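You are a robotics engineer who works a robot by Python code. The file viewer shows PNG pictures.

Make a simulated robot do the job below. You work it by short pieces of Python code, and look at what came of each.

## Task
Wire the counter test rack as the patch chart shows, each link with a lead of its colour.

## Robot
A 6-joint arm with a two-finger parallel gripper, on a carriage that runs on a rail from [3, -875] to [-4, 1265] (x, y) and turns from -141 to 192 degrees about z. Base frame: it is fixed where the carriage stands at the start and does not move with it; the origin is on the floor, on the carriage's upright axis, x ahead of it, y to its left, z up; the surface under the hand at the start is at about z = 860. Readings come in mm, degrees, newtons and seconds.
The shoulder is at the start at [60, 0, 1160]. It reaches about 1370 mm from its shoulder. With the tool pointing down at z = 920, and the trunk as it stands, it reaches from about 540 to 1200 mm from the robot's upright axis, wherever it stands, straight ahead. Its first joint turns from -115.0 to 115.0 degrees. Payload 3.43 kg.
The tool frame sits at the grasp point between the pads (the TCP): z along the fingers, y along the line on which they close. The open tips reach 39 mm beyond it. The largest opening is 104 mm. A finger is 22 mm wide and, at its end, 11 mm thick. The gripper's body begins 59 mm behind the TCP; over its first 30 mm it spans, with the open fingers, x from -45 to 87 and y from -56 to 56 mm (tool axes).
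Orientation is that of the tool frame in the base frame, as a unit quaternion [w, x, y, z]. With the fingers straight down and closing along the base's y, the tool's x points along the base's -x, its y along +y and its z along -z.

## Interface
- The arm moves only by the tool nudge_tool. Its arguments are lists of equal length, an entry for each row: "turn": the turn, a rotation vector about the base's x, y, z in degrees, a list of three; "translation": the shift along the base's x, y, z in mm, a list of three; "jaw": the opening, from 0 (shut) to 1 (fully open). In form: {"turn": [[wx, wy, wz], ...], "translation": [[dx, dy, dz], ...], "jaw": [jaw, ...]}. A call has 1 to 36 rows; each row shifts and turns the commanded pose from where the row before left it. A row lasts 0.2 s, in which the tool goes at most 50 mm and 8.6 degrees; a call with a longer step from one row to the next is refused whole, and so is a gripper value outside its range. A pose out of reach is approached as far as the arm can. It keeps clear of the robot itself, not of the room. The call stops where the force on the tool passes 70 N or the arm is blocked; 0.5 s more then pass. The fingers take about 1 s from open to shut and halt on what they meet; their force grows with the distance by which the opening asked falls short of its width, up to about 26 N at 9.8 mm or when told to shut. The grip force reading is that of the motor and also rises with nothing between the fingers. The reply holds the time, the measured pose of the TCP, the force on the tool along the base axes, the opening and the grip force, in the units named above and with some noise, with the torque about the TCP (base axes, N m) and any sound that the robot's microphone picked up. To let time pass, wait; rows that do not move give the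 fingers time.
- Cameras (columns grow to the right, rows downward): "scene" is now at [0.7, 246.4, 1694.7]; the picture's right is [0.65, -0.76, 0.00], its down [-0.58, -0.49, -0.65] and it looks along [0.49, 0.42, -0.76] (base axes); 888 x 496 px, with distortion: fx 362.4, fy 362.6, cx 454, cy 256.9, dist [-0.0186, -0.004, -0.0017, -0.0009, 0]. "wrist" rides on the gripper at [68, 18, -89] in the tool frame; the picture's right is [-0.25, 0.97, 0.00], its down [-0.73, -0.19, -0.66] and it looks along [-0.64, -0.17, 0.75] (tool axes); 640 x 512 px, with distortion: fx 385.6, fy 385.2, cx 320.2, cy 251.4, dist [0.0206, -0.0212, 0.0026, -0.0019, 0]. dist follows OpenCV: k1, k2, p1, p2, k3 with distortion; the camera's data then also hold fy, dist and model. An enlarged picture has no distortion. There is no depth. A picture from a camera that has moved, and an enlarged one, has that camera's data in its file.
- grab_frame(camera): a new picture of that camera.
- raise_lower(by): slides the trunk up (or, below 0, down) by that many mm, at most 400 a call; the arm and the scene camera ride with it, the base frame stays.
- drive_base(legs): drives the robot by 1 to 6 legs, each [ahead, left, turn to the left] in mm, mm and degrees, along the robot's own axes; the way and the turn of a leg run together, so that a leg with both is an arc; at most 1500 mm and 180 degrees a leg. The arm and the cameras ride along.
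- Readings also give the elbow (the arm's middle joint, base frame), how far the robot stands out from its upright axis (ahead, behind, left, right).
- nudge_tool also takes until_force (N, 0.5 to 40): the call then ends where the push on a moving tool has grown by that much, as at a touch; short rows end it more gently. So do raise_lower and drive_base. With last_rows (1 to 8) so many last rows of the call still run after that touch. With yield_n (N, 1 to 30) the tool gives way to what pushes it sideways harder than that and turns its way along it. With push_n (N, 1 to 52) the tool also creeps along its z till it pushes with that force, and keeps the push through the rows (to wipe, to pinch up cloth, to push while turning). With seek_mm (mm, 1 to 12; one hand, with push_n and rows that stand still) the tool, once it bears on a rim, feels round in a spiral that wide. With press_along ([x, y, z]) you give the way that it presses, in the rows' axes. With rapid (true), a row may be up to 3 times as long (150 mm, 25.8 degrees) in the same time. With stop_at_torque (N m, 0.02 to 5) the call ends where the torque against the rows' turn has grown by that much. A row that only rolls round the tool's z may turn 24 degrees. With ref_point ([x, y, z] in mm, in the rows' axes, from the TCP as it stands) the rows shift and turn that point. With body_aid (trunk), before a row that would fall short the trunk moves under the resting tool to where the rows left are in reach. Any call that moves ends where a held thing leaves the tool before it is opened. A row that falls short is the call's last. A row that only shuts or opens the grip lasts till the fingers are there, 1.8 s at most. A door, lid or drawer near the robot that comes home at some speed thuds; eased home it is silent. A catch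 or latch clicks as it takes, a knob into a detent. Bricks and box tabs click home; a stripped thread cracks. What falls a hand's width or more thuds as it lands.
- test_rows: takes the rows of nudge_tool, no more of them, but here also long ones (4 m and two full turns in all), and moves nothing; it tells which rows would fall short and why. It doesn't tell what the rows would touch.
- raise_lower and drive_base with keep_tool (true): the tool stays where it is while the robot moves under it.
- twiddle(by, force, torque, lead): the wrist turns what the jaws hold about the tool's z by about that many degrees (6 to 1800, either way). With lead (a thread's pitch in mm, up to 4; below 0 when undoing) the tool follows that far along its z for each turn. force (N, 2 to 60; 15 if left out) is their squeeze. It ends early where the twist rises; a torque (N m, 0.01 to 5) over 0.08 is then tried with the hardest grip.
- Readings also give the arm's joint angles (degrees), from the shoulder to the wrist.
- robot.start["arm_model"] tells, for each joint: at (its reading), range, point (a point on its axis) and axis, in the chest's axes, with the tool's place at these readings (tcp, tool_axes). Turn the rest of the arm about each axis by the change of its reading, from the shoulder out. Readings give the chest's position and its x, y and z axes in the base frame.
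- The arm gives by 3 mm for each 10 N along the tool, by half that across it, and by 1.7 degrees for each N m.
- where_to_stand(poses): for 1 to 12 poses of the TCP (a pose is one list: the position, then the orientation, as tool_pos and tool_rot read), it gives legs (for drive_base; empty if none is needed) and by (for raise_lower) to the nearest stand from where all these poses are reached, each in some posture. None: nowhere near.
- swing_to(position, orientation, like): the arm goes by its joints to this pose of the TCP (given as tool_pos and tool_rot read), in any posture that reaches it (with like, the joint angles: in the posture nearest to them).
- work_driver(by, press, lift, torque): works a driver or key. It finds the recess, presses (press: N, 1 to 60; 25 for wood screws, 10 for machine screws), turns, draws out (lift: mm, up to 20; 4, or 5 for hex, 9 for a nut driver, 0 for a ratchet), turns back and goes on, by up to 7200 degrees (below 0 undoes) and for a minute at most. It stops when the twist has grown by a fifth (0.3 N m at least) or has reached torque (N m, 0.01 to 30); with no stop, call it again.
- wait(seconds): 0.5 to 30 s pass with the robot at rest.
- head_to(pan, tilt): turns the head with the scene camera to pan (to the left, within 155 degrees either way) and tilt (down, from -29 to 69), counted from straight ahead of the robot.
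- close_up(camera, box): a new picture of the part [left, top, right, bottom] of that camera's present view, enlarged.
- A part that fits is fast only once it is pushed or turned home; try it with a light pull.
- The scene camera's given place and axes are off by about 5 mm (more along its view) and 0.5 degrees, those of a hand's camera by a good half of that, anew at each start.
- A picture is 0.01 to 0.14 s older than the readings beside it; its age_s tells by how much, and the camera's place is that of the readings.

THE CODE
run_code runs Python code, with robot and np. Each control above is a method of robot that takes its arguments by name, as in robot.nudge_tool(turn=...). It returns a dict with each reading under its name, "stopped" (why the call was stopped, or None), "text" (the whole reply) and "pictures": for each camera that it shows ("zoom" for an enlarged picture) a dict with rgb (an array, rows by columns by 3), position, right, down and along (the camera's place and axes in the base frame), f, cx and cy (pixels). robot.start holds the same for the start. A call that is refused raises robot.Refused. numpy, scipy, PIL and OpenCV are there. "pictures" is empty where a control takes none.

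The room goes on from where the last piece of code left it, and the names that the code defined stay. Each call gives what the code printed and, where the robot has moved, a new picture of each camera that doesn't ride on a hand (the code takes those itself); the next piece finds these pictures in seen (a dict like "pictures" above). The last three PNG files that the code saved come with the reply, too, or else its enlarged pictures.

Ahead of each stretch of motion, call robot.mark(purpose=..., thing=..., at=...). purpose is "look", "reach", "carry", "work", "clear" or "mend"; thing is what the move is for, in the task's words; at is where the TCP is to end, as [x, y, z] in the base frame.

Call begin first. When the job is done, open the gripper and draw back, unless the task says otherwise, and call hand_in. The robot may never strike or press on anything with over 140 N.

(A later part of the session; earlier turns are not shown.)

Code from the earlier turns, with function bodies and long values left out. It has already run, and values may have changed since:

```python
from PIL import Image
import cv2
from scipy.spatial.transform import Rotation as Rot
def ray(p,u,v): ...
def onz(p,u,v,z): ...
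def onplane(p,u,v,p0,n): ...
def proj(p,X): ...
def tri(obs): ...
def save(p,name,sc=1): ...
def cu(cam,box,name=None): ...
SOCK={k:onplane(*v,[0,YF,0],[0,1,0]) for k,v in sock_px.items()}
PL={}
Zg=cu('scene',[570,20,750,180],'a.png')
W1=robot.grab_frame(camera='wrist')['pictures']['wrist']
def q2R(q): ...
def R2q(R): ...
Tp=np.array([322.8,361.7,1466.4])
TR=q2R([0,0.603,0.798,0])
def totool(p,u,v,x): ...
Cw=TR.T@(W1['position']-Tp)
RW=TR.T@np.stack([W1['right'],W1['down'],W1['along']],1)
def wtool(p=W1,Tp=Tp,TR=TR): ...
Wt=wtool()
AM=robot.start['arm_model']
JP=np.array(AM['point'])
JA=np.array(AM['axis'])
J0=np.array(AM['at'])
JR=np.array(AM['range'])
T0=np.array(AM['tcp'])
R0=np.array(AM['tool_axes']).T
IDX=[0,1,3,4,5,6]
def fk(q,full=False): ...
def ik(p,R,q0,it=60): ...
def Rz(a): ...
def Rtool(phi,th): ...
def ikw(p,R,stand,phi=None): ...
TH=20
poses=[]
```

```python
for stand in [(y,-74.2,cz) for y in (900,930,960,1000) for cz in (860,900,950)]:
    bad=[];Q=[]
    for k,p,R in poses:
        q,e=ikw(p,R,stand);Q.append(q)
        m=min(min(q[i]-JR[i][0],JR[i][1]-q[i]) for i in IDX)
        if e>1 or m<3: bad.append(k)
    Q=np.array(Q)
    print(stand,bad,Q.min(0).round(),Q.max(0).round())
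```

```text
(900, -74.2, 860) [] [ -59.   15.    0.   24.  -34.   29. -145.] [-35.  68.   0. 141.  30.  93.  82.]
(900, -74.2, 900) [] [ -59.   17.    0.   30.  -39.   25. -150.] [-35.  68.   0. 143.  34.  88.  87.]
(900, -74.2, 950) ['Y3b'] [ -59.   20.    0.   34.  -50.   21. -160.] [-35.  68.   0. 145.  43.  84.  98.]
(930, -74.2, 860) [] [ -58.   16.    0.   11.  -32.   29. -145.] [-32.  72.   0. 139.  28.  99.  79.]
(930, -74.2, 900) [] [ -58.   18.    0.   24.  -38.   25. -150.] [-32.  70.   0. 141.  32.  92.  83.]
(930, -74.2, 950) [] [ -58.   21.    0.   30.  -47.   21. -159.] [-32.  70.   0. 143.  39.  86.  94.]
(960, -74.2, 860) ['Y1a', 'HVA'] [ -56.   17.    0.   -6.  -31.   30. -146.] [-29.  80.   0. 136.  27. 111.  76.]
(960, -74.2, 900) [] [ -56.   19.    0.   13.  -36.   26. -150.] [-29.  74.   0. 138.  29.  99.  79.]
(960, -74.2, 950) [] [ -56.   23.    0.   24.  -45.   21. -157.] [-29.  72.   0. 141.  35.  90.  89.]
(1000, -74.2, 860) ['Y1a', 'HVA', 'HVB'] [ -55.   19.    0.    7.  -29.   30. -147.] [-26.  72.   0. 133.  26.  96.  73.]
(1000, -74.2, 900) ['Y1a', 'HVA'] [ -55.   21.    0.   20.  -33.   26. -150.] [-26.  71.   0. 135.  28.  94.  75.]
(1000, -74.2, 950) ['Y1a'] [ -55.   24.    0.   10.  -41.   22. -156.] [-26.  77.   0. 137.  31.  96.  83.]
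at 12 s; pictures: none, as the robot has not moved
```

```python
from scipy.interpolate import PchipInterpolator
LAST={}
def upd(r):
    if 'tool_pos' in r:
        LAST['r']=r;LAST['p']=np.array(r['tool_pos'],float);LAST['R']=q2R(r['tool_rot']);LAST['w']=r['grip_width']
    return r
def phith(R):
    return np.degrees(np.arctan2(-R[1,1]*0+(-R[0,1]),R[1,1])), np.degrees(np.arctan2(-R[2,0],-R[2,2]))
GZ=[45.]
def plan(wps,jaw0,vmax=44,wmax=8.2,ease=True,start=None,gz=None):
    """wps: list of (G position, phi, theta, jaw_mm); G = TCP + gz*z. gives rows and the poses"""
    gz=GZ[0] if gz is None else gz
    p0,R0_=(LAST['p'],LAST['R']) if start is None else start
    f0,t0=phith(R0_)
    if f0<-135: f0+=360
    dR0=Rot.from_matrix(R0_@Rtool(f0,t0).T).as_rotvec()
    W=np.array([np.r_[p0+gz*R0_[:,2],f0,t0,jaw0]]+[np.r_[w[0],w[1],w[2],w[3]] for w in wps])
    d=np.diff(W,axis=0)
    seg=np.maximum(np.maximum(np.linalg.norm(d[:,:3],axis=1)/vmax,np.hypot(d[:,3],d[:,4])/wmax),1e-3)
    s=np.r_[0,np.cumsum(seg)]
    f=PchipInterpolator(s,W,axis=0)
    ss=np.linspace(0,s[-1],600);D=f(ss)
    Rs=[Rot.from_rotvec(dR0*(1-u/s[-1])).as_matrix()@Rtool(a[3],a[4]) for a,u in zip(D,ss)]
    P=np.array([a[:3]-gz*R[:,2] for a,R in zip(D,Rs)])
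    dd=np.diff(D,axis=0)
    c=np.r_[0,np.cumsum(np.maximum(np.linalg.norm(np.diff(P,axis=0),axis=1)/vmax,np.hypot(dd[:,3],dd[:,4])/wmax)+1e-9)]
    L=c[-1]
    if ease and L>2.5:
        n=int(np.ceil(L+1.4));v=np.ones(n);v[0]=v[-1]=0.45;v[1]=v[-2]=0.85
    else:
        n=max(1,int(np.ceil(L)));v=np.ones(n)
    cs=np.cumsum(v)/v.sum()*L
    us=np.interp(cs,c,ss)
    out=[];tr=[];tu=[];jw=[];pp,RR=p0,R0_
    for u in us:
        a=f(u);R=Rot.from_rotvec(dR0*(1-u/s[-1])).as_matrix()@Rtool(a[3],a[4]);p=a[:3]-gz*R[:,2]
        tr.append([float(x) for x in p-pp]);tu.append([float(x) for x in np.degrees(Rot.from_matrix(R@RR.T).as_rotvec())]);jw.append(float(np.clip(a[5]/104,0,1)))
        out.append((p,R));pp,RR=p,R
    return dict(turn=tu,translation=tr,jaw=jw),out
JAW=[104.]
def brief(r):
    print('t',r['time'],'G',(np.array(r['tool_pos'])+GZ[0]*q2R(r['tool_rot'])[:,2]).round(1),'phi,th',np.round(phith(q2R(r['tool_rot'])),2),'F',r['wrist_force'],'M',r['moment'],'w',r['grip_width'],r['grip_force'],'stop',r['stopped'])
    ex=[l for l in r['text'].split('\n') if l.split(':')[0] not in ('time','tool_pos','tool_rot','wrist_force','moment','grip_width','grip_force','joint angles','elbow','trunk travel left (down, up)','robot x, y, heading','stands out','chest position','chest axes','head pan, tilt')]
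    if ex: print('   ',ex)
def run(rows,**kw):
    n=len(rows['jaw'])
    for i in range(0,n,36):
        r=upd(robot.nudge_tool(**{k:v[i:i+36] for k,v in rows.items()},**kw))
        if r['stopped']: break
    JAW[0]=rows['jaw'][-1]*104
    brief(r);return r
LAST['p']=Tp;LAST['R']=TR
print(phith(TR))
rows,ps=plan([([650,900,1425],-80,20,104)],104)
print(len(ps),robot.test_rows(**rows)['text'])
robot.mark(purpose='reach',thing='blue lead',at=[650,700,1195])
r=run(rows)
h=np.radians(-74.2);d=np.array([0,-200.])
r=upd(robot.drive_base(legs=[[float(d@[np.cos(h),np.sin(h)]),float(d@[-np.sin(h),np.cos(h)]),0]]));brief(r)
r=upd(robot.raise_lower(by=-270));print(r['text'])
W2=robot.grab_frame(camera='wrist')['pictures']['wrist'];save(W2,'a.png',1.5)
```

```text
(np.float64(-74.15224063371238), np.float64(-0.0))
16 would fall short: row 5, 6, 7, 8, 9, 10, 11, 12, 13, 14, 15, 16 (row 5: the arm would meet the robot's body; short by 16.0 mm and 1.0 degrees; another posture of the arm reaches the last pose; with body_aid the robot looks for a place from which the rows are in reach)
t 13.2 G [ 409.3  504.4 1425.4] phi,th [-76.02   5.46] F [0.1, -1.0, 0.5] M [0.01, 0.02, -0.01] w 104.0 0.1 stop None
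    ["out of reach, approached as far as the arm can: row 5 (row 5: the arm would meet the robot's body; short by 13.0 mm and 0.0 degrees)", "joints allow a turn about the tool's z of: [140.0, -190.0]"]
t 15.2 G [ 411.1  308.2 1424.7] phi,th [-75.86   5.21] F [-0.4, -1.0, -0.8] M [0.0, 0.0, 0.01] w 104.0 0.1 stop None
time: 18.3
tool_pos: [411.1, 311.4, 1250.8]
tool_rot: [0.036, 0.615, 0.787, -0.029]
wrist_force: [-0.2, -0.4, -0.5]
moment: [-0.02, 0.0, -0.02]
grip_width: 104.0
grip_force: 0.1
joint angles: [-21.2, 13.8, 0.0, 99.1, -2.4, 62.2, 23.9]
elbow: [139.2, 687.3, 1598.4]
out of reach, approached as far as the arm can: row 1 (row 1: the arm would meet the robot's body; short by 50.0 mm and 0.0 degrees)
trunk travel left (down, up): [-555.0, 435.0]
robot x, y, heading: [-4.4, 910.8, -74.1]
stands out: [1975.0, 601.0, 403.0, 673.0]
chest position: [-2.4, 908.6, 942.0]
chest axes: [[0.2726, -0.9621, 0.0], [0.9621, 0.2726, 0.0], [0.0, 0.0, 1.0]]
head pan, tilt: [20.0, 38.0]
at 18 s; pictures: scene, a.png
```

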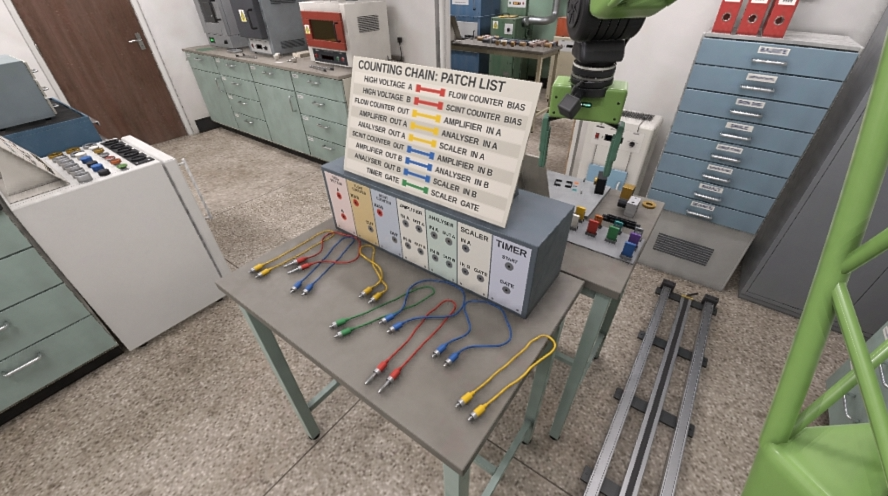

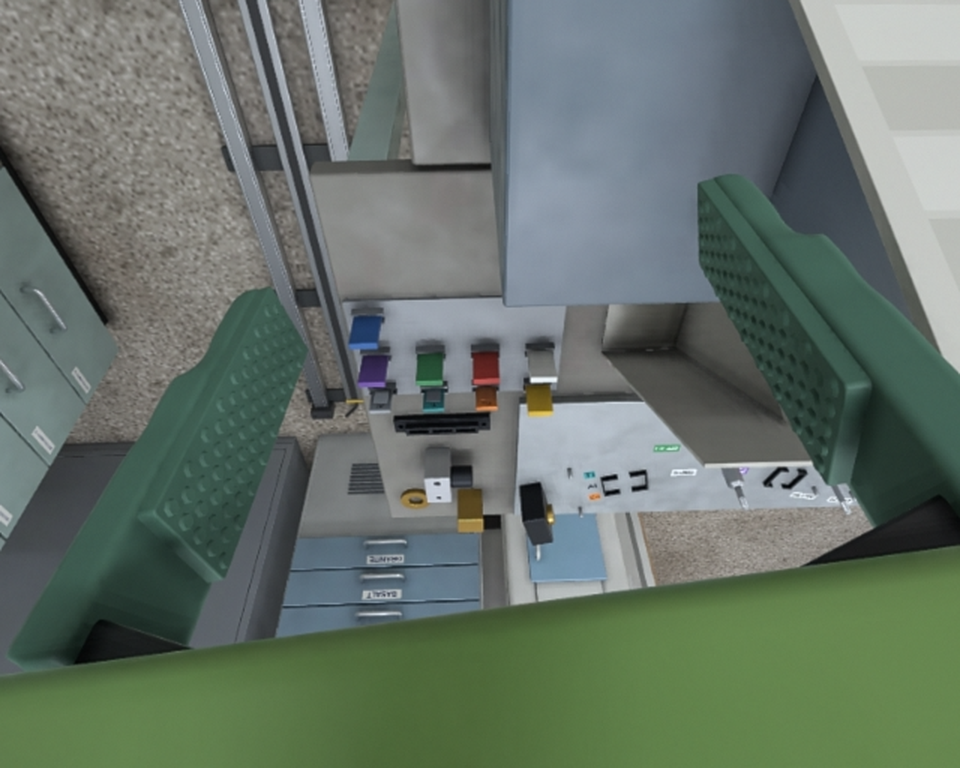

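```python
def chest(r=None):
    r=r or LAST['r'];return np.array(r['chest position']),np.array(r['chest axes']).T
def testpose(p,R,via=None):
    seq=([via] if via else [])+[(p,R)]
    pp,RR=LAST['p'],LAST['R'];tr=[];tu=[]
    for a,b in seq:
        tr.append([float(x) for x in a-pp]);tu.append([float(x) for x in np.degrees(Rot.from_matrix(b@RR.T).as_rotvec())]);pp,RR=a,b
    return robot.test_rows(turn=tu,translation=tr,jaw=[1]*len(tr))['text']
pc,Rc=chest()
for j1 in (20,0,-10,-20,-30,-45,-60):
    for j2,j3 in ((14,99),(20,135),(30,110),(45,90),(60,50)):
        q=[j1,j2,0,j3,0,180-j2-j3,-j1]
        p,R=fk(q);print(j1,j2,j3,testpose(pc+Rc@p,Rc@R)[:150])
```

```text
20 14 99 every row is in reach
20 20 135 every row is in reach
20 30 110 every row is in reach
20 45 90 every row is in reach
20 60 50 every row is in reach
0 14 99 every row is in reach
0 20 135 every row is in reach
0 30 110 every row is in reach
0 45 90 every row is in reach
0 60 50 every row is in reach
-10 14 99 every row is in reach
-10 20 135 every row is in reach
-10 30 110 every row is in reach
-10 45 90 every row is in reach
-10 60 50 every row is in reach
-20 14 99 every row is in reach
-20 20 135 every row is in reach
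-20 30 110 every row is in reach
-20 45 90 every row is in reach
-20 60 50 every row is in reach
-30 14 99 would fall short: row 1 (row 1: the arm would meet the robot's body; short by 110.0 mm and 6.0 degrees; no clear posture reaches the last pose from he
-30 20 135 would fall short: row 1 (row 1: the arm would meet the robot's body; short by 337.0 mm and 6.0 degrees; no clear posture reaches the last pose from he
-30 30 110 would fall short: row 1 (row 1: the arm would meet the robot's body; short by 296.0 mm and 6.0 degrees; no clear posture reaches the last pose from he
-30 45 90 would fall short: row 1 (row 1: the arm would meet the robot's body; short by 433.0 mm and 6.0 degrees; no clear posture reaches the last pose from he
-30 60 50 would fall short: row 1 (row 1: the arm would meet the robot's body; short by 536.0 mm and 5.0 degrees; no clear posture reaches the last pose from he
-45 14 99 would fall short: row 1 (row 1: the arm would meet the robot's body; short by 281.0 mm and 6.0 degrees; no clear posture reaches the last pose from he
-45 20 135 would fall short: row 1 (row 1: the arm would meet the robot's body; short by 409.0 mm and 6.0 degrees; no clear posture reaches the last pose from he
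-45 30 110 would fall short: row 1 (row 1: the arm would meet the robot's body; short by 402.0 mm and 6.0 degrees; no clear posture reaches the last pose from he
-45 45 90 would fall short: row 1 (row 1: the arm would meet the robot's body; short by 528.0 mm and 6.0 degrees; no clear posture reaches the last pose from he
-45 60 50 would fall short: row 1 (row 1: the arm would meet the robot's body; short by 631.0 mm and 5.0 degrees; no clear posture reaches the last pose from he
-60 14 99 would fall short: row 1 (row 1: the arm would meet the robot's body; short by 447.0 mm and 6.0 degrees; no clear posture reaches the last pose from he
-60 20 135 would fall short: row 1 (row 1: the arm would meet the robot's body; short by 513.0 mm and 6.0 degrees; no clear posture reaches the last pose from he
-60 30 110 would fall short: row 1 (row 1: the arm would meet the robot's body; short by 542.0 mm and 6.0 degrees; no clear posture reaches the last pose from he
-60 45 90 would fall short: row 1 (row 1: the arm would meet the robot's body; short by 664.0 mm and 5.0 degrees; no clear posture reaches the last pose from he
-60 60 50 would fall short: row 1 (row 1: the arm would meet the robot's body; short by 772.0 mm and 5.0 degrees; no clear posture reaches the last pose from he
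at 18 s; pictures: scene
```

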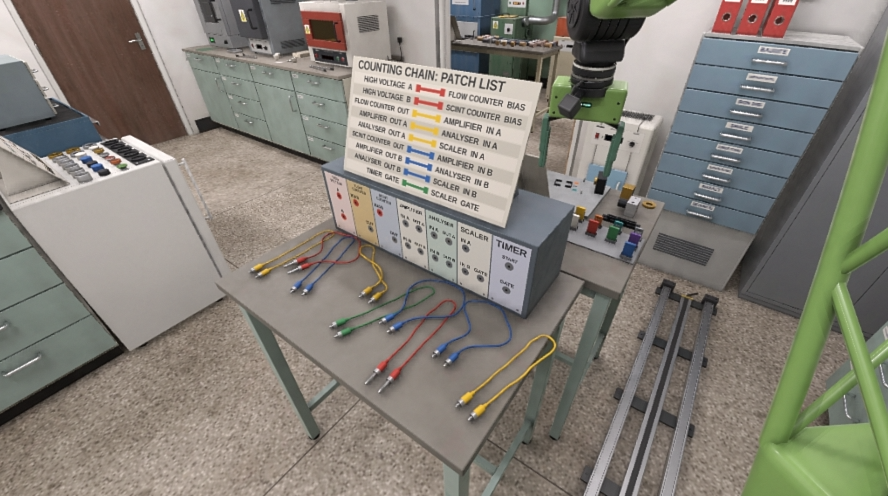

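```python
for stand in [(910,-25,cz) for cz in (860,885,910,942)]:
    bad=[];Q=[]
    for k,p,R in poses:
        q,e=ikw(p,R,stand);Q.append(q)
        m=min(min(q[i]-JR[i][0],JR[i][1]-q[i]) for i in IDX)
        if e>1 or m<3: bad.append(k)
    Q=np.array(Q)
    print(stand,bad,Q.min(0).round(),Q.max(0).round())
def ok(rows):
    t=robot.test_rows(**{k:v[:36] for k,v in rows.items()})['text']
    if 'every row is in reach' not in t: raise RuntimeError(t)
    return True
S2=seen['scene']
rows,ps=plan([([310,335,1210],-76,10,104)],104)
ok(rows)
robot.mark(purpose='reach',thing='blue lead',at=[635,765,1200])
r=run(rows)
assert not r['stopped']
r=upd(robot.drive_base(legs=[[0,0,49]]));brief(r)
assert not r['stopped']
r=upd(robot.raise_lower(by=-60));print(r['text'])
r=upd(robot.head_to(pan=-12,tilt=34))
W2=robot.grab_frame(camera='wrist')['pictures']['wrist'];save(W2,'a.png',1.5)
```

```text
(910, -25, 860) [] [  -8.   15.    0.   36.  -33.   27. -149.] [ 22.  62.   0. 141.  29.  87.  78.]
(910, -25, 885) [] [  -8.   16.    0.   39.  -36.   25. -152.] [ 22.  62.   0. 142.  30.  84.  80.]
(910, -25, 910) [] [  -8.   17.    0.   42.  -41.   22. -155.] [ 22.  63.   0. 143.  32.  82.  84.]
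(910, -25, 942) ['Y3b'] [  -8.   20.    0.   44.  -48.   20. -161.] [ 22.  64.   0. 145.  36.  79.  92.]
t 19.4 G [ 310.7  333.4 1207.4] phi,th [-75.82  10.12] F [0.6, -0.2, -0.4] M [0.03, 0.04, 0.02] w 104.0 0.0 stop None
    ["joints allow a turn about the tool's z of: [150.0, -190.0]"]
t 21.9 G [ 636.2  766.9 1206.6] phi,th [-26.95  10.1 ] F [-0.1, -0.6, 0.2] M [-0.01, -0.03, -0.01] w 104.0 0.0 stop None
time: 23.0
tool_pos: [629.7, 770.6, 1212.5]
tool_rot: [0.086, 0.232, 0.969, -0.022]
wrist_force: [0.0, 0.5, 0.2]
moment: [0.0, 0.03, -0.02]
grip_width: 104.0
grip_force: 0.1
joint angles: [-15.4, 6.1, 0.0, 110.1, -3.8, 54.3, 18.9]
elbow: [168.1, 863.2, 1586.5]
out of reach, approached as far as the arm can: row 1 (row 1: the arm would meet the robot's body; short by 21.0 mm and 0.0 degrees)
trunk travel left (down, up): [-517.0, 473.0]
robot x, y, heading: [-2.6, 907.0, -25.4]
stands out: [990.0, 374.0, 587.0, 1875.0]
chest position: [-2.3, 908.3, 903.5]
chest axes: [[0.9036, -0.4283, -0.0001], [0.4283, 0.9036, 0.0], [0.0001, 0.0, 1.0]]
head pan, tilt: [20.0, 38.0]
at 24 s; pictures: scene, a.png
```

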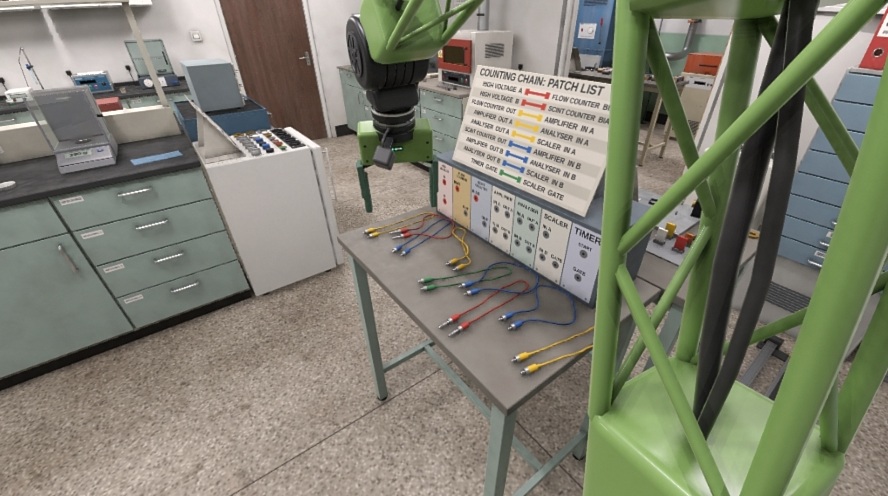

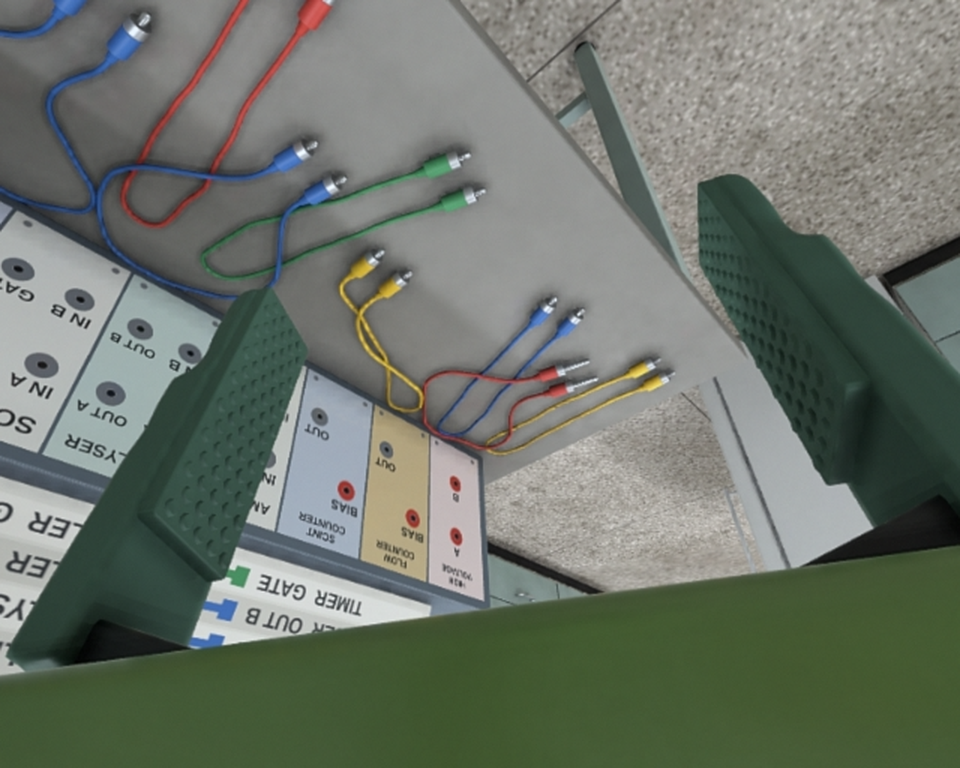

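```python
S3=seen['scene']
via=(np.array([650,600,1000.]),Rtool(0,20))
for k,p,R in poses:
    t=testpose(p,R,via)
    if 'every row' not in t: print(k,t[:200])
print('tested')
ws=[robot.grab_frame(camera='wrist') for i in range(6)]
print(ws[0].keys())
for w in ws: 
    p=w['pictures']['wrist'];print(p['position'],p['along'],p['right'])
PadL=cu('wrist',[70,180,230,400],'a.png');PadR=cu('wrist',[440,110,600,330],'b.png')
print({a:b for a,b in PadL.items() if a!='rgb'},PadL['rgb'].shape)
```

```text
B3b would fall short: row 2 (row 2: the arm would meet the robot's body; short by 24.0 mm and 10.0 degrees; the last pose is in reach with the trunk moved by 50.0 mm; with body_aid the robot looks for a p
Y3a would fall short: row 2 (row 2: the arm would meet the robot's body; short by 52.0 mm and 17.0 degrees; the last pose is in reach with the trunk moved by 50.0 mm; with body_aid the robot looks for a p
Y3b would fall short: row 2 (row 2: the arm would meet the robot's body; short by 83.0 mm and 24.0 degrees; the last pose is in reach with the trunk moved by 50.0 mm; with body_aid the robot looks for a p
TS would fall short: row 2 (row 2: the arm would meet the robot's body; short by 15.0 mm and 6.0 degrees; the last pose is in reach with the trunk moved by 50.0 mm; with body_aid the robot looks for a pl
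TG would fall short: row 2 (row 2: the arm would meet the robot's body; short by 16.0 mm and 6.0 degrees; the last pose is in reach with the trunk moved by 50.0 mm; with body_aid the robot looks for a pl
tested
dict_keys(['stopped', 'text', 'taken', 'pictures'])
[ 563.7  823.7 1288.1] [ 0.599 -0.493 -0.631] [0.66  0.75  0.041]
[ 563.7  823.7 1288.1] [ 0.599 -0.493 -0.631] [0.66  0.75  0.041]
[ 563.7  823.7 1288.1] [ 0.599 -0.493 -0.631] [0.66  0.75  0.041]
[ 563.7  823.7 1288.1] [ 0.599 -0.493 -0.631] [0.66  0.75  0.041]
[ 563.7  823.7 1288.1] [ 0.599 -0.493 -0.631] [0.66  0.75  0.041]
[ 563.7  823.7 1288.1] [ 0.599 -0.493 -0.631] [0.66  0.75  0.041]
{'position': array([ 563.7,  823.7, 1288.1]), 'right': array([0.66 , 0.75 , 0.041]), 'down': array([ 0.453, -0.441,  0.775]), 'along': array([ 0.599, -0.493, -0.631]), 'f': 901.0, 'cx': 714.5, 'cy': 166.8, 'age_s': 0.086} (512, 640, 3)
at 24 s; pictures: scene, a.png, b.png
```

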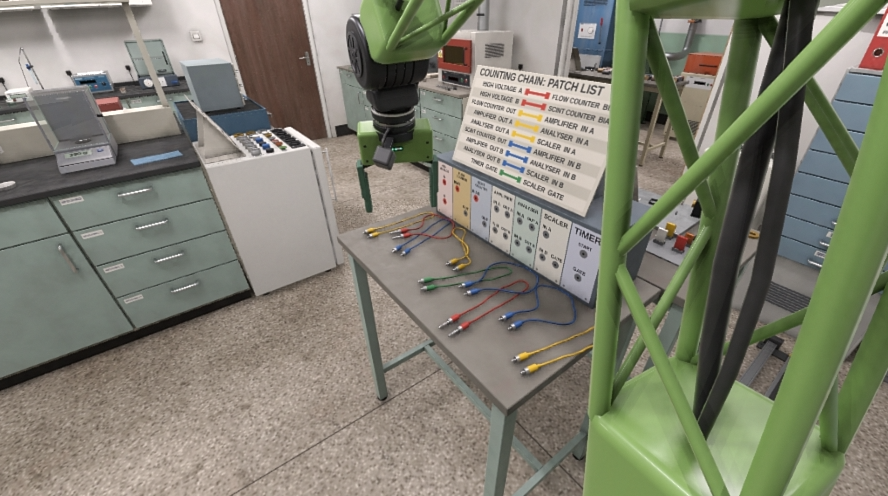

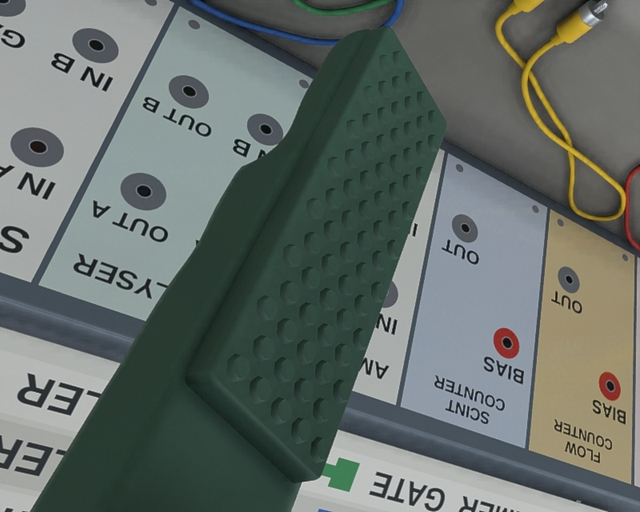

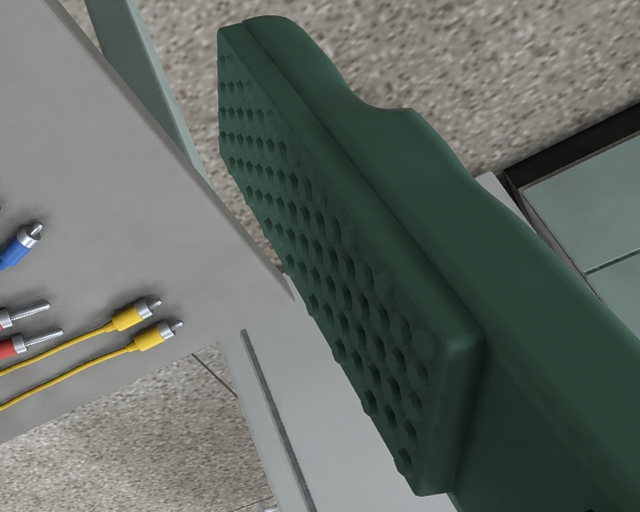

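```python
print(LAST['r']['tool_pos'],LAST['r']['tool_rot'])
print(LAST['R'].T@(W2['position']-LAST['p']), LAST['R'].T@np.stack([W2['right'],W2['down'],W2['along']],1))
print(ws[0]['text'],ws[0]['taken'])
CW=np.array([68.4,18.1,-89.5])
RW=np.array([[-0.2534,0.9673,0.0],[-0.7297,-0.1912,-0.6565],[-0.6351,-0.1663,0.7543]]).T
u,s_,vt=np.linalg.svd(RW);RW=u@vt
def intool(p,C=None,Rw=None):
    q=dict(p);q['position']=CW if C is None else C;Rw=RW if Rw is None else Rw
    q['right'],q['down'],q['along']=Rw.T
    return q
def rect(p,o,ex,ey,a0,a1,b0,b1,sc):
    A,B=np.meshgrid(np.arange(a0,a1,1/sc),np.arange(b0,b1,1/sc))
    X=np.array(o)+A[...,None]*np.array(ex)+B[...,None]*np.array(ey)
    uv=proj(p,X.reshape(-1,3)).reshape(A.shape+(2,)).astype(np.float32)
    return cv2.remap(p['rgb'],uv[...,0],uv[...,1],cv2.INTER_CUBIC)
def grid(im,a0,b0,sc,step=5):
    im=im.copy()
    for a in np.arange(np.ceil(a0/step)*step,a0+im.shape[1]/sc,step):
        x=int(round((a-a0)*sc));cv2.line(im,(x,0),(x,8),(255,255,0),1)
        if a%(2*step)==0: cv2.putText(im,'%d'%a,(x-8,20),0,0.4,(255,255,0),1)
    for b in np.arange(np.ceil(b0/step)*step,b0+im.shape[0]/sc,step):
        y=int(round((b-b0)*sc));cv2.line(im,(0,y),(8,y),(255,255,0),1)
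        if b%(2*step)==0: cv2.putText(im,'%d'%b,(10,y+4),0,0.4,(255,255,0),1)
    return im
def boost(im,g=2.2): return np.clip(im.astype(float)*g,0,255).astype(np.uint8)
a=rect(intool(PadL),[0,-52,0],[0,0,1],[1,0,0],-45,50,-22,18,10)
b=rect(intool(PadR),[0,52,0],[0,0,1],[1,0,0],-45,50,-22,18,10)
Image.fromarray(np.vstack([grid(boost(a),-45,-22,10),grid(boost(b),-45,-22,10)])).save('a.png')
```

```text
[629.6, 770.6, 1212.4] [0.086, 0.232, 0.969, -0.022]
[ 68.114  17.27  -89.192] [[-0.253 -0.731 -0.634]
 [ 0.968 -0.19  -0.167]
 [ 0.002 -0.656  0.755]]
taken
at 24 s; pictures: a.png
```

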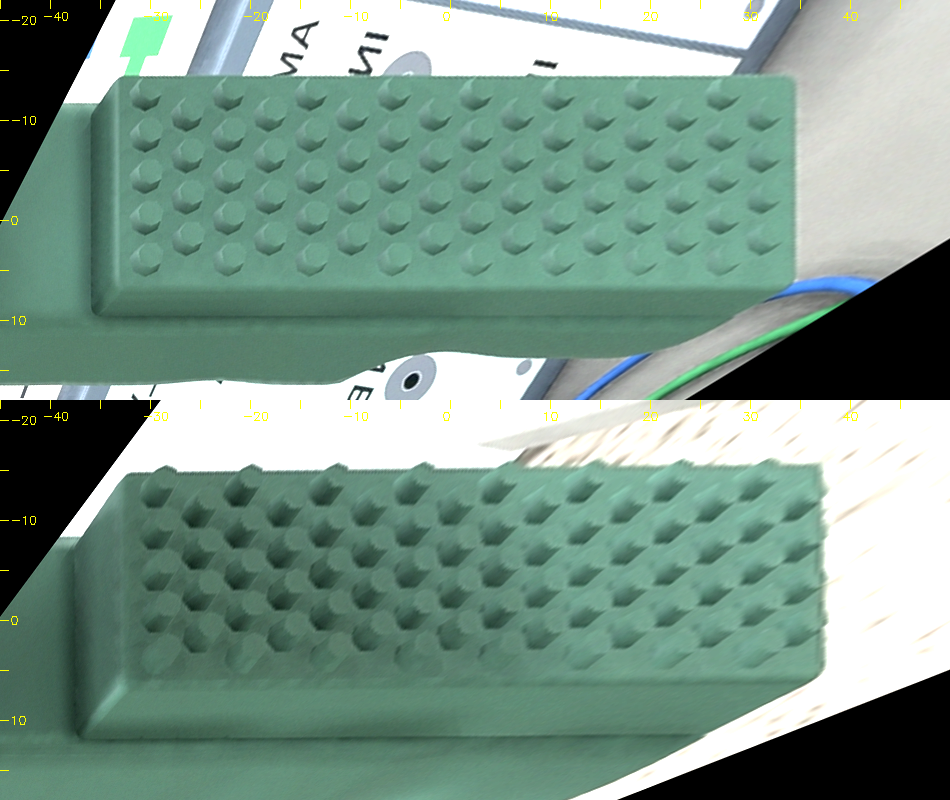

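```python
CW=np.array([72.5,18.7,-89.5])
def plugpose(k):
    A,B=PL[k];d=(A-B)/np.linalg.norm(A-B);return B+12*d,np.degrees(np.arctan2(d[1],d[0]))
for n,(u,v) in dict(B2b=(288,160),B2a=(318,193)).items(): print(n,onz(W2,u/1.5,v/1.5,866),plugpose(n))
g,f=plugpose('B2b')
rows,ps=plan([([g[0],g[1]+25,1010],f-20,19,30),([g[0],g[1],928],f,20,24)],104)
ok(rows);print(len(ps))
robot.mark(purpose='reach',thing='blue lead, first plug',at=[float(x) for x in ps[-1][0]])
r=run(rows)
def wr(box=None,name=None):
    p=robot.grab_frame(camera='wrist')['pictures']['wrist'] if box is None else robot.close_up(camera='wrist',box=box)['pictures']['zoom']
    if name: save(p,name,1.5)
    return p
H1=wr(None,'a.png');H1z=wr([220,20,440,260],'b.png')
```

```text
B2b [658.744 563.57  866.   ] (array([645.418, 577.38 , 866.   ]), np.float64(76.84712025856594))
B2a [692.033 556.445 866.   ] (array([678.495, 569.415, 866.   ]), np.float64(77.31718737338878))
15
t 28.1 G [643.8 579.2 931.5] phi,th [77.13 19.84] F [-0.2, -0.1, 0.1] M [0.03, 0.03, -0.01] w 23.7 0.0 stop None
    ["joints allow a turn about the tool's z of: [300.0, -40.0]"]
at 28 s; pictures: scene, a.png, b.png
```

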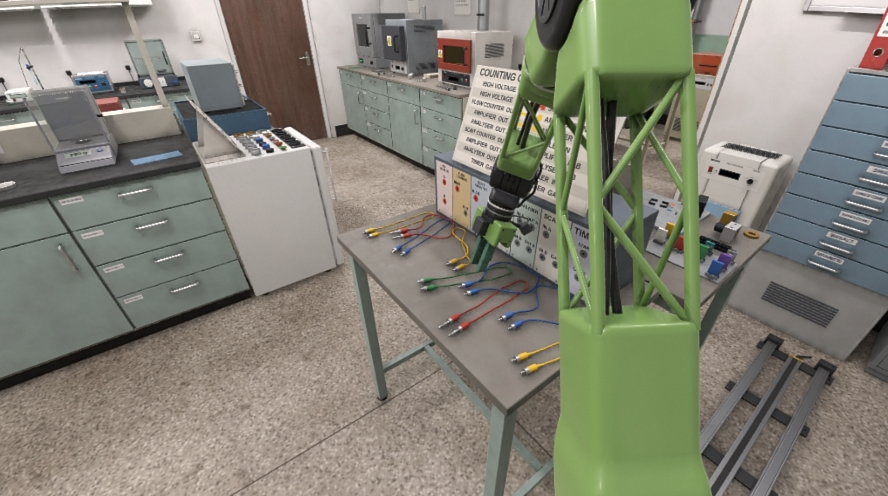

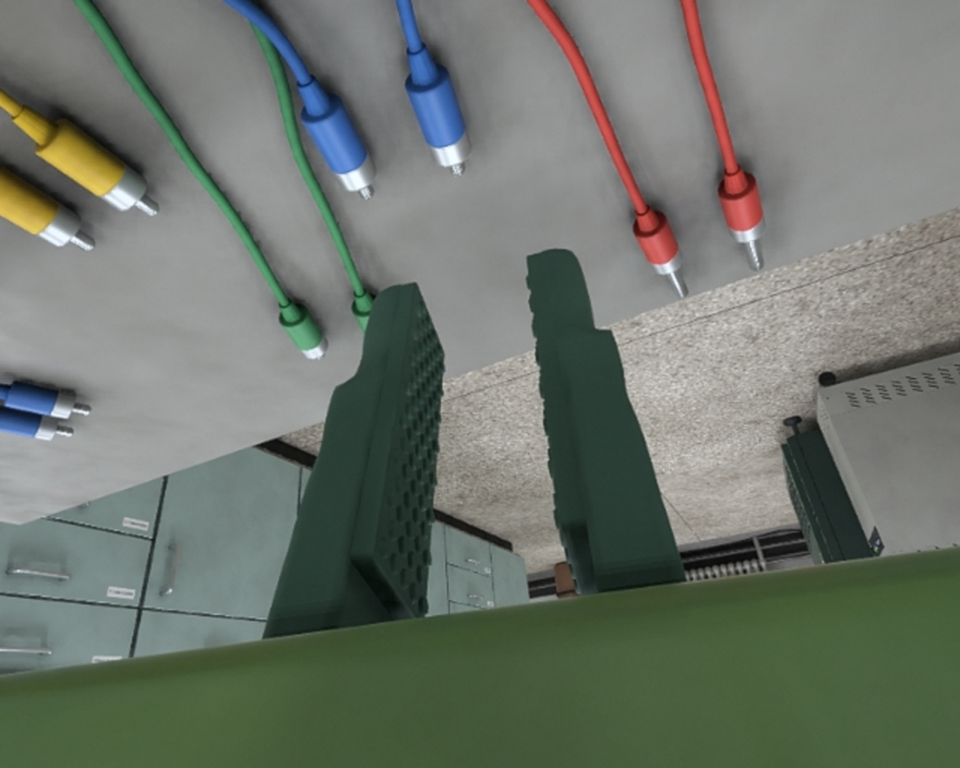

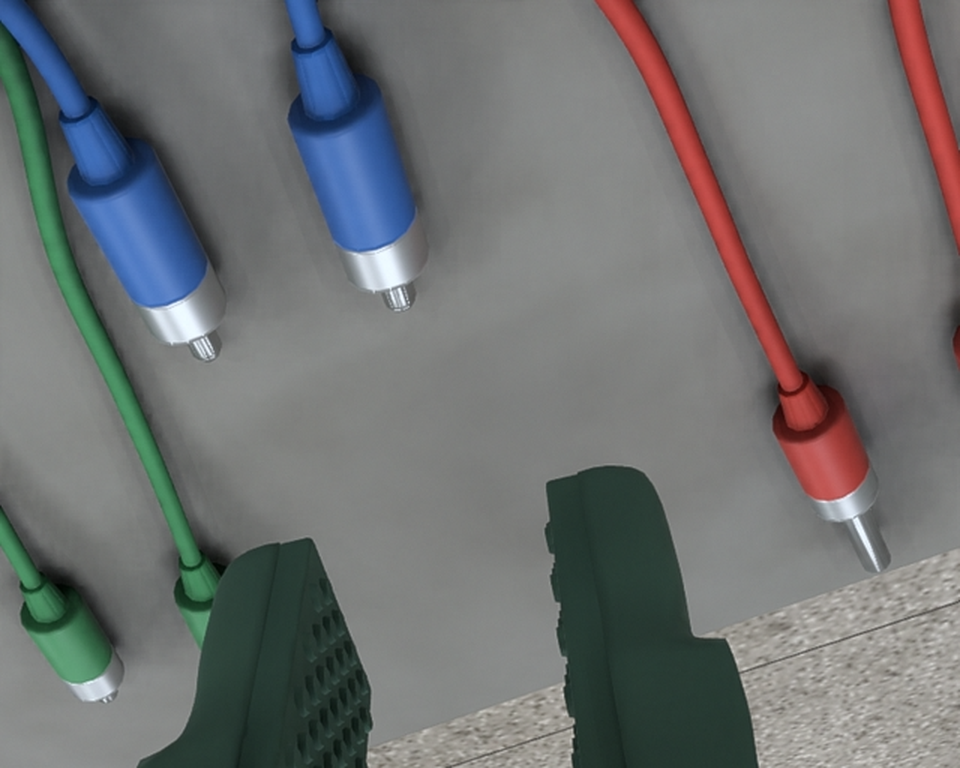

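```python
Fz=wr([200,150,460,420])
a=rect(intool(Fz),[10.6,0,0],[0,0,1],[0,1,0],-40,60,-35,35,9)
b=rect(intool(Fz),[0,-12,0],[0,0,1],[1,0,0],-40,60,-18,18,9)
Image.fromarray(np.vstack([grid(boost(a),-40,-35,9),grid(boost(b),-40,-18,9)])).save('a.png')
DC=CW-np.array([68.4,18.1,-89.5])
def toolof(p):
    R=np.stack([p['right'],p['down'],p['along']],1)@RW.T
    u,s_,vt=np.linalg.svd(R);R=u@vt
    return np.array(p['position'])-R@np.array([68.4,18.1,-89.5]),R
def fix(p):
    t,R=toolof(p);q=dict(p);q['position']=t+R@CW;return q
print(toolof(H1),LAST['p'],LAST['R'])
# triangulate pin tips between wrist views
for n,a,b in [('B2b',(317,145),(458,171)),('B2a',(345,179),(367,194)),('Y2b',(382,253),(156,211)),('Y2a',(410,273),(92,246)),('B1b',(555,299),(90,410)),('B1a',(582,310),(72,432))]:
    print(n,tri([(fix(W2),a[0]/1.5,a[1]/1.5),(fix(H1),b[0]/1.5,b[1]/1.5)]),tri([(W2,a[0]/1.5,a[1]/1.5),(H1,b[0]/1.5,b[1]/1.5)]),PL[n][0])
```

```text
(array([640.214, 563.227, 972.669]), array([[-0.21 , -0.975,  0.077],
       [-0.916,  0.224,  0.332],
       [-0.341, -0.001, -0.94 ]])) [640.4 564.3 973.8] [[-0.209 -0.975  0.077]
 [-0.917  0.223  0.331]
 [-0.339 -0.001 -0.941]]
B2b (array([658.798, 597.017, 872.422]), [2.366046069532246, 2.3660460695322176]) (array([659.893, 597.552, 877.934]), [3.4104557038623304, 3.4104557038623082]) [651.524 603.512 866.   ]
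B2a (array([691.21 , 589.64 , 871.971]), [2.0567160446006887, 2.05671604460057]) (array([691.779, 590.435, 877.399]), [3.2720106717557296, 3.2720106717557376]) [684.215 594.833 866.   ]
Y2b (array([757.889, 557.363, 873.438]), [3.003358458952461, 3.0033584589525986]) (array([757.545, 558.922, 878.639]), [4.450980568375459, 4.4509805683754315]) [751.87 561.65 866.  ]
Y2a (array([791.88 , 557.621, 872.364]), [2.4259348876276867, 2.425934887627584]) (array([791.187, 559.239, 877.411]), [3.9402046239895006, 3.9402046239894597]) [785.826 561.449 866.   ]
B1b (array([911.428, 636.598, 872.43 ]), [2.5013820435201883, 2.501382043520257]) (array([909.487, 637.249, 877.16 ]), [4.07322543440897, 4.073225434409128]) [905.217 640.493 866.   ]
B1a (array([942.895, 647.387, 872.6  ]), [2.0748471518644225, 2.074847151864594]) (array([940.612, 647.931, 877.291]), [3.6614279300625934, 3.6614279300626924]) [937.283 651.34  866.   ]
at 28 s; pictures: a.png
```

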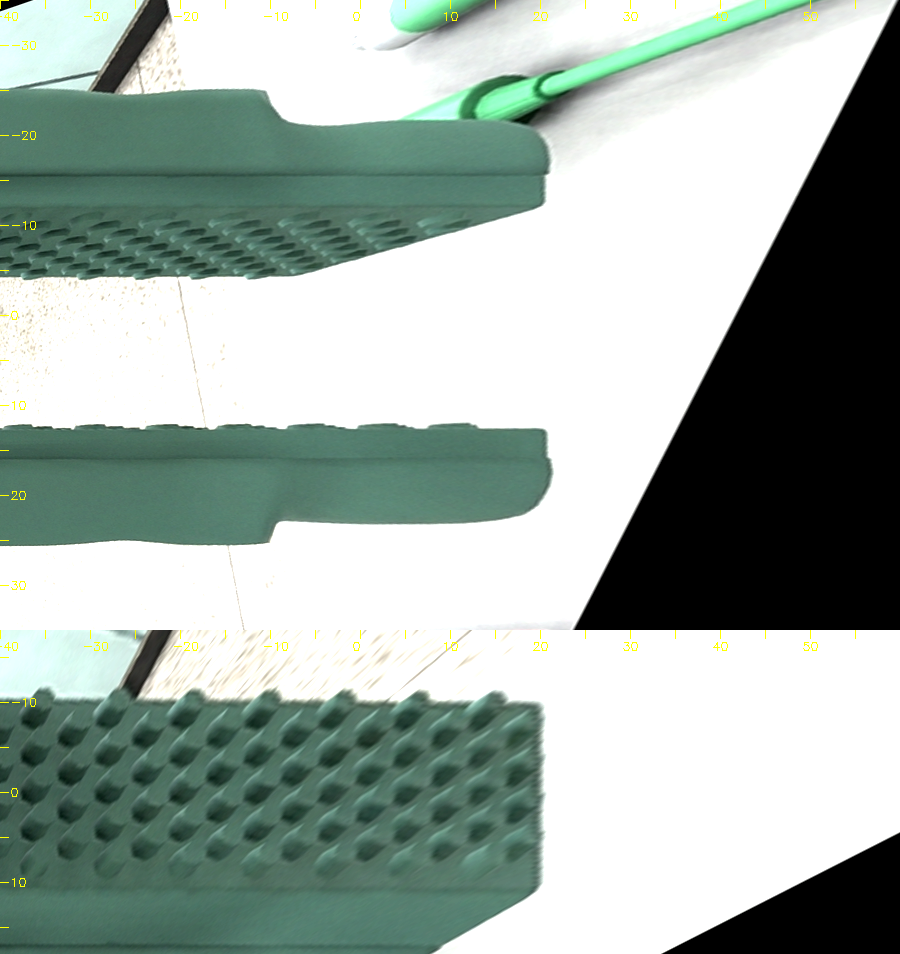

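```python
from scipy.optimize import least_squares
from scipy.ndimage import map_coordinates,gaussian_filter
DIM=dict(r=7.5,L=20.,Lc=8.,pin=11.,rp=2.4)
def colness(rgb,c):
    f=rgb.astype(float);R,G,B=f[...,0],f[...,1],f[...,2]
    v={'B':B-R,'Y':(R+G)/2-B,'R':R-G,'G':G-R}[c]
    return gaussian_filter(v/np.sqrt(f.sum(2)/3+20),0.8)
def axis_(yaw,pit,Rb=np.eye(3)):
    a,b=np.radians(yaw),np.radians(pit)
    return Rb@np.array([np.cos(a)*np.cos(b),np.sin(a)*np.cos(b),np.sin(b)])
def outline(cam,P,d,r,L,n=14):
    """P: centre of the coloured body's rear face; d: towards the pin. 3D points on the silhouette of the coloured body and tags"""
    v=cam-P;vp=v-(v@d)*d;D=np.linalg.norm(vp);e1=vp/D;e2=np.cross(d,e1);al=np.arccos(r/D)
    pts=[];tag=[]
    c=lambda a:r*(np.cos(a)*e1+np.sin(a)*e2)
    for sg in (1,-1):
        for t in np.linspace(.08,.92,n): pts.append(P+t*L*d+c(sg*al));tag.append(0)
    for a in np.linspace(-al*.85,al*.85,2*n): pts.append(P+L*d+c(a));tag.append(1)
    behind=(v@d)<0
    if behind:
        for sg in (1,-1):
            for a in np.linspace(al*1.05,al+0.62,n//2): pts.append(P+c(sg*a));tag.append(2)
    else:
        for sg in (1,-1):
            for a in np.linspace(al*.45,al*.9,n//2): pts.append(P+c(sg*a));tag.append(2)
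    pts=np.array(pts);tag=np.array(tag)
    # outward directions in 3D
    out=[]
    for X,t in zip(pts,tag):
        rad=X-P-((X-P)@d)*d;rad/=np.linalg.norm(rad)
        out.append(d if t==0 else np.cross(d,rad))
    return pts,tag,np.array(out)
def edges(p,img,P,d,r,L,rng):
    pts,tag,tan=outline(np.array(p['position']),P,d,r,L)
    uv=proj(p,pts);t=proj(p,pts+0.2*tan)-uv;nrm=np.stack([t[:,1],-t[:,0]],1);nrm/=np.linalg.norm(nrm,axis=1)[:,None]+1e-9
    ctr=proj(p,P+d*L/2);nrm*=np.sign(((uv-ctr)*nrm).sum(1))[:,None]
    s=np.arange(-rng-3,rng+3.01,0.25)
    Q=uv[:,None]+nrm[:,None]*s[None,:,None]
    val=map_coordinates(img,[Q[...,1],Q[...,0]],order=1,mode='nearest')
    g=(val[:,:-8]-val[:,8:]);sm=s[4:-4]
    w=np.exp(-0.5*(sm/(rng*1.0))**2)
    i=np.argmax(g*w,1);gs=g[np.arange(len(i)),i]
    off=sm[i]
    H,Wd=img.shape
    good=(gs>0.28*np.percentile(gs,80))&(uv[:,0]>3)&(uv[:,0]<Wd-3)&(uv[:,1]>3)&(uv[:,1]<H-3)
    return uv+nrm*off[:,None],nrm,good,tag
def fitplug(ps,c,x0,sig,Rb=np.eye(3),rngs=(25,14,8,4,3),mask=None):
    """x = [Px,Py,Pz,yaw,pitch,r,L]; sig: prior widths"""
    if isinstance(ps,dict): ps=[ps]
    imgs=[colness(p['rgb'],c) for p in ps]
    x0=np.array(x0,float);x=x0.copy();sig=np.array(sig,float)
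    for rng in rngs:
        E=[edges(p,im,x[:3],axis_(x[3],x[4],Rb),x[5],x[6],rng) for p,im in zip(ps,imgs)]
        if mask is not None: E=[(e,n,g&mask(p,e),t) for p,(e,n,g,t) in zip(ps,E)]
        def res(x,pri=True):
            o=[]
            for p,(e,n,g,t) in zip(ps,E):
                pts,_,_=outline(np.array(p['position']),x[:3],axis_(x[3],x[4],Rb),x[5],x[6])
                o.append((((proj(p,pts)-e)*n).sum(1))[g])
            o=np.concatenate(o)
            if not pri: return o
            sc=max(0.8,rng/4)
            return np.r_[np.sign(o)*sc*np.sqrt(np.log1p((o/sc)**2)),(x-x0)/sig*2]
        x=least_squares(res,x,x_scale=np.minimum(sig,1)).x
    o=res(x,False)
    return x,dict(med=float(np.median(np.abs(o))),inl=int((np.abs(o)<1.5).sum()),n=len(o),E=E)
def circ(P,d,r,n=40):
    e1=np.cross(d,[0.3,0.5,0.81]);e1/=np.linalg.norm(e1);e2=np.cross(d,e1);a=np.linspace(0,2*np.pi,n)
    return P+r*(np.cos(a)[:,None]*e1+np.sin(a)[:,None]*e2)
def canvas(p,sc=1.5): return cv2.resize(p['rgb'],None,fx=sc,fy=sc,interpolation=cv2.INTER_CUBIC)
def dline(im,p,X,col,sc=1.5):
    uv=(np.atleast_2d(proj(p,X))+.5)*sc-.5
    cv2.polylines(im,[np.round(np.clip(uv,-9000,9000)*16).astype(np.int32)],False,col,1,cv2.LINE_AA,4)
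def drawplug(im,p,x,c,Rb=np.eye(3),sc=1.5,col=(255,0,255)):
    P=x[:3];d=axis_(x[3],x[4],Rb);r,L=x[5],x[6];pin=DIM['pin'] if c!='R' else DIM['pin']+20
    for t,rr in ((0,r),(L,r),(L+DIM['Lc'],r),(L+DIM['Lc']+pin-1,DIM['rp'])): dline(im,p,circ(P+t*d,d,rr),col,sc)
    dline(im,p,np.array([P-10*d,P+(L+DIM['Lc']+pin)*d]),col,sc)
Hz=fix(wr([190,20,340,140]))
im=canvas(Hz)
for uv,f in (((423/1.5,75/1.5),77),((316/1.5,105/1.5),77)):
    P=onz(fix(H1),*uv,868)
    x,inf=fitplug(Hz,'B',[*P,f,0,7.5,20],[10,10,.01,10,.01,3,5]);print(x,{k:v for k,v in inf.items() if k!='E'})
    drawplug(im,Hz,x,'B')
Image.fromarray(im).save('a.png')
Sg=cu('scene',[455,170,565,290])
im=canvas(Sg);t,R=LAST['p'],LAST['R']
for xs in (-45,-25,0,25,87):
    dline(im,Sg,t+np.array([[xs,56,-59],[xs,56,-116]])@R.T,(255,0,255))
dline(im,Sg,t+np.array([[0,0,21],[0,0,-215]])@R.T,(255,255,0))
Image.fromarray(im).save('b.png')
```

```text
[649.593 565.408 868.     76.732   0.      6.881  19.357] {'med': 0.13138042031757893, 'inl': 70, 'n': 70}
[682.861 557.692 868.     76.773  -0.      6.889  19.378] {'med': 0.2344599417446353, 'inl': 70, 'n': 70}
at 28 s; pictures: a.png, b.png
```

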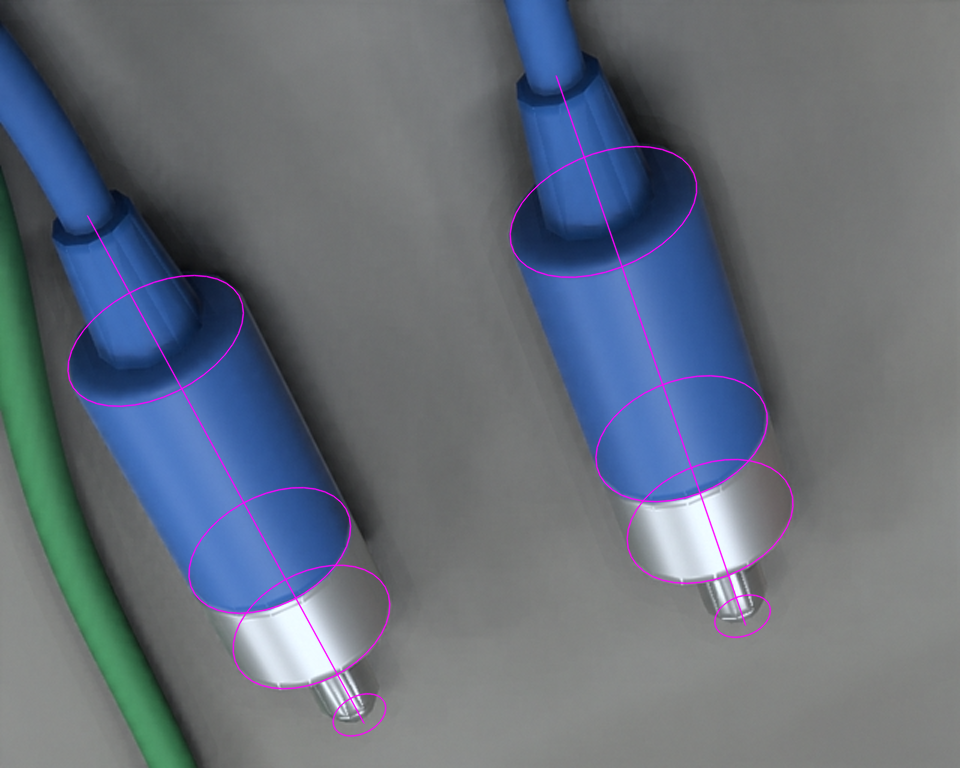

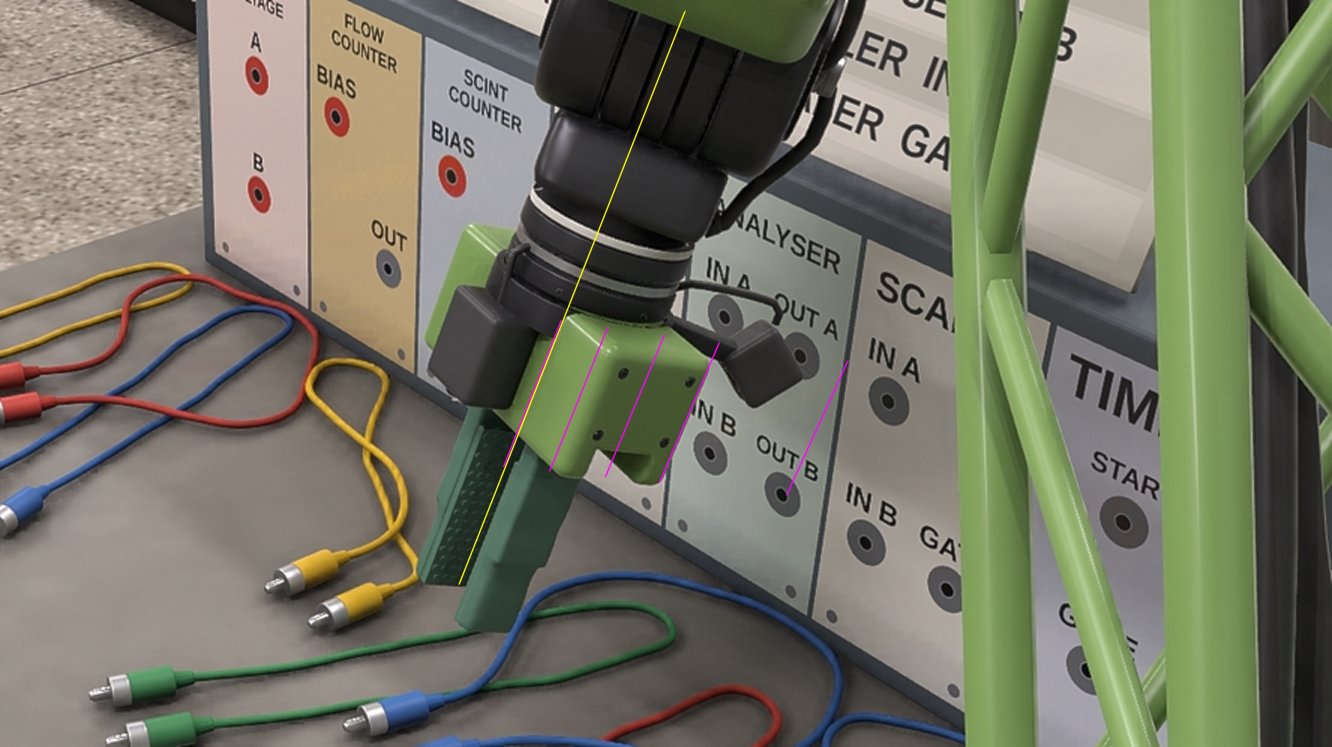

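```python
CW=np.array([72.5,18.45,-89.5]);GZ[0]=18.6
DIM.update(r=7.,L=19.6,Lc=8.4,pin=10.,rp=2.2)
def fix(p):
    q=dict(p);q['position']=LAST['p']+LAST['R']@CW;q['right'],q['down'],q['along']=(LAST['R']@RW).T;return q
def G(): return LAST['p']+GZ[0]*LAST['R'][:,2]
def wbox(X,half=55):
    p=fix(W1);uv=proj(p,X);u=np.clip(uv[0],half*1.25,640-half*1.25);v=np.clip(uv[1],half,512-half)
    return [float(u-half*1.25),float(v-half),float(u+half*1.25),float(v+half)]
def seeplug(c,P,yaw,name='a.png',half=55,sig=(8,8,4,10,3)):
    d=axis_(yaw,0);p=fix(wr(wbox(np.array(P)+12*d,half)))
    x,inf=fitplug(p,c,[*P,yaw,0,7,19.6],[*sig,.001,.001])
    im=canvas(p);drawplug(im,p,x,c)
    if name: Image.fromarray(im).save(name)
    print('plug',x[:5].round(2),'med %.2f inl %d/%d'%(inf['med'],inf['inl'],inf['n']))
    return x
x=seeplug('B',[649.6,566.5,866],77)
XP=x
d=axis_(x[3],0);g=x[:3]+12.6*d
rows,ps=plan([(g+[0,0,30],x[3],26,20),(g+[0,0,9],x[3],26,20)],24)
ok(rows);robot.mark(purpose='reach',thing='blue lead, first plug',at=[float(v) for v in ps[-1][0]-[0,0,9]])
r=run(rows)
def fmask(p,e):
    # leave out edge points that lie on the fingers
    q=intool(p);w=LAST['w'];zt=20.5+.1875*(w-23.7)+1.2
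    m=np.zeros(p['rgb'].shape[:2],np.uint8)
    for sg in(1,-1):
        pts=np.array([[a,sg*b,c] for a in(-11,11) for b in(w/2-.2,w/2+12) for c in(-35,zt)])
        cv2.fillConvexPoly(m,cv2.convexHull(np.round(proj(q,pts)).astype(np.int32)),1)
    m=cv2.dilate(m,np.ones((7,7),np.uint8))
    i=np.clip(np.round(e).astype(int),0,[m.shape[1]-1,m.shape[0]-1])
    return m[i[:,1],i[:,0]]==0
p=fix(wr(wbox(x[:3]+12*d,60)));x2,inf=fitplug(p,'B',x,[3,3,3,3,1,.001,.001],mask=fmask);print(x2,inf['med'],inf['inl'],inf['n'])
im=canvas(p);drawplug(im,p,x2,'B');Image.fromarray(im).save('b.png')
```

```text
plug [650.77 567.75 866.6   76.85   0.12] med 0.23 inl 70/70
t 29.5 G [655.3 579.5 874.7] phi,th [76.51 26.24] F [0.9, -0.3, -0.1] M [0.0, -0.01, -0.01] w 20.5 0.3 stop None
    ["joints allow a turn about the tool's z of: [310.0, -30.0]"]
[650.579 566.772 868.649  76.577  -0.185   7.     19.6  ] 0.26955558635381516 58 58
at 30 s; pictures: scene, a.png, b.png
```

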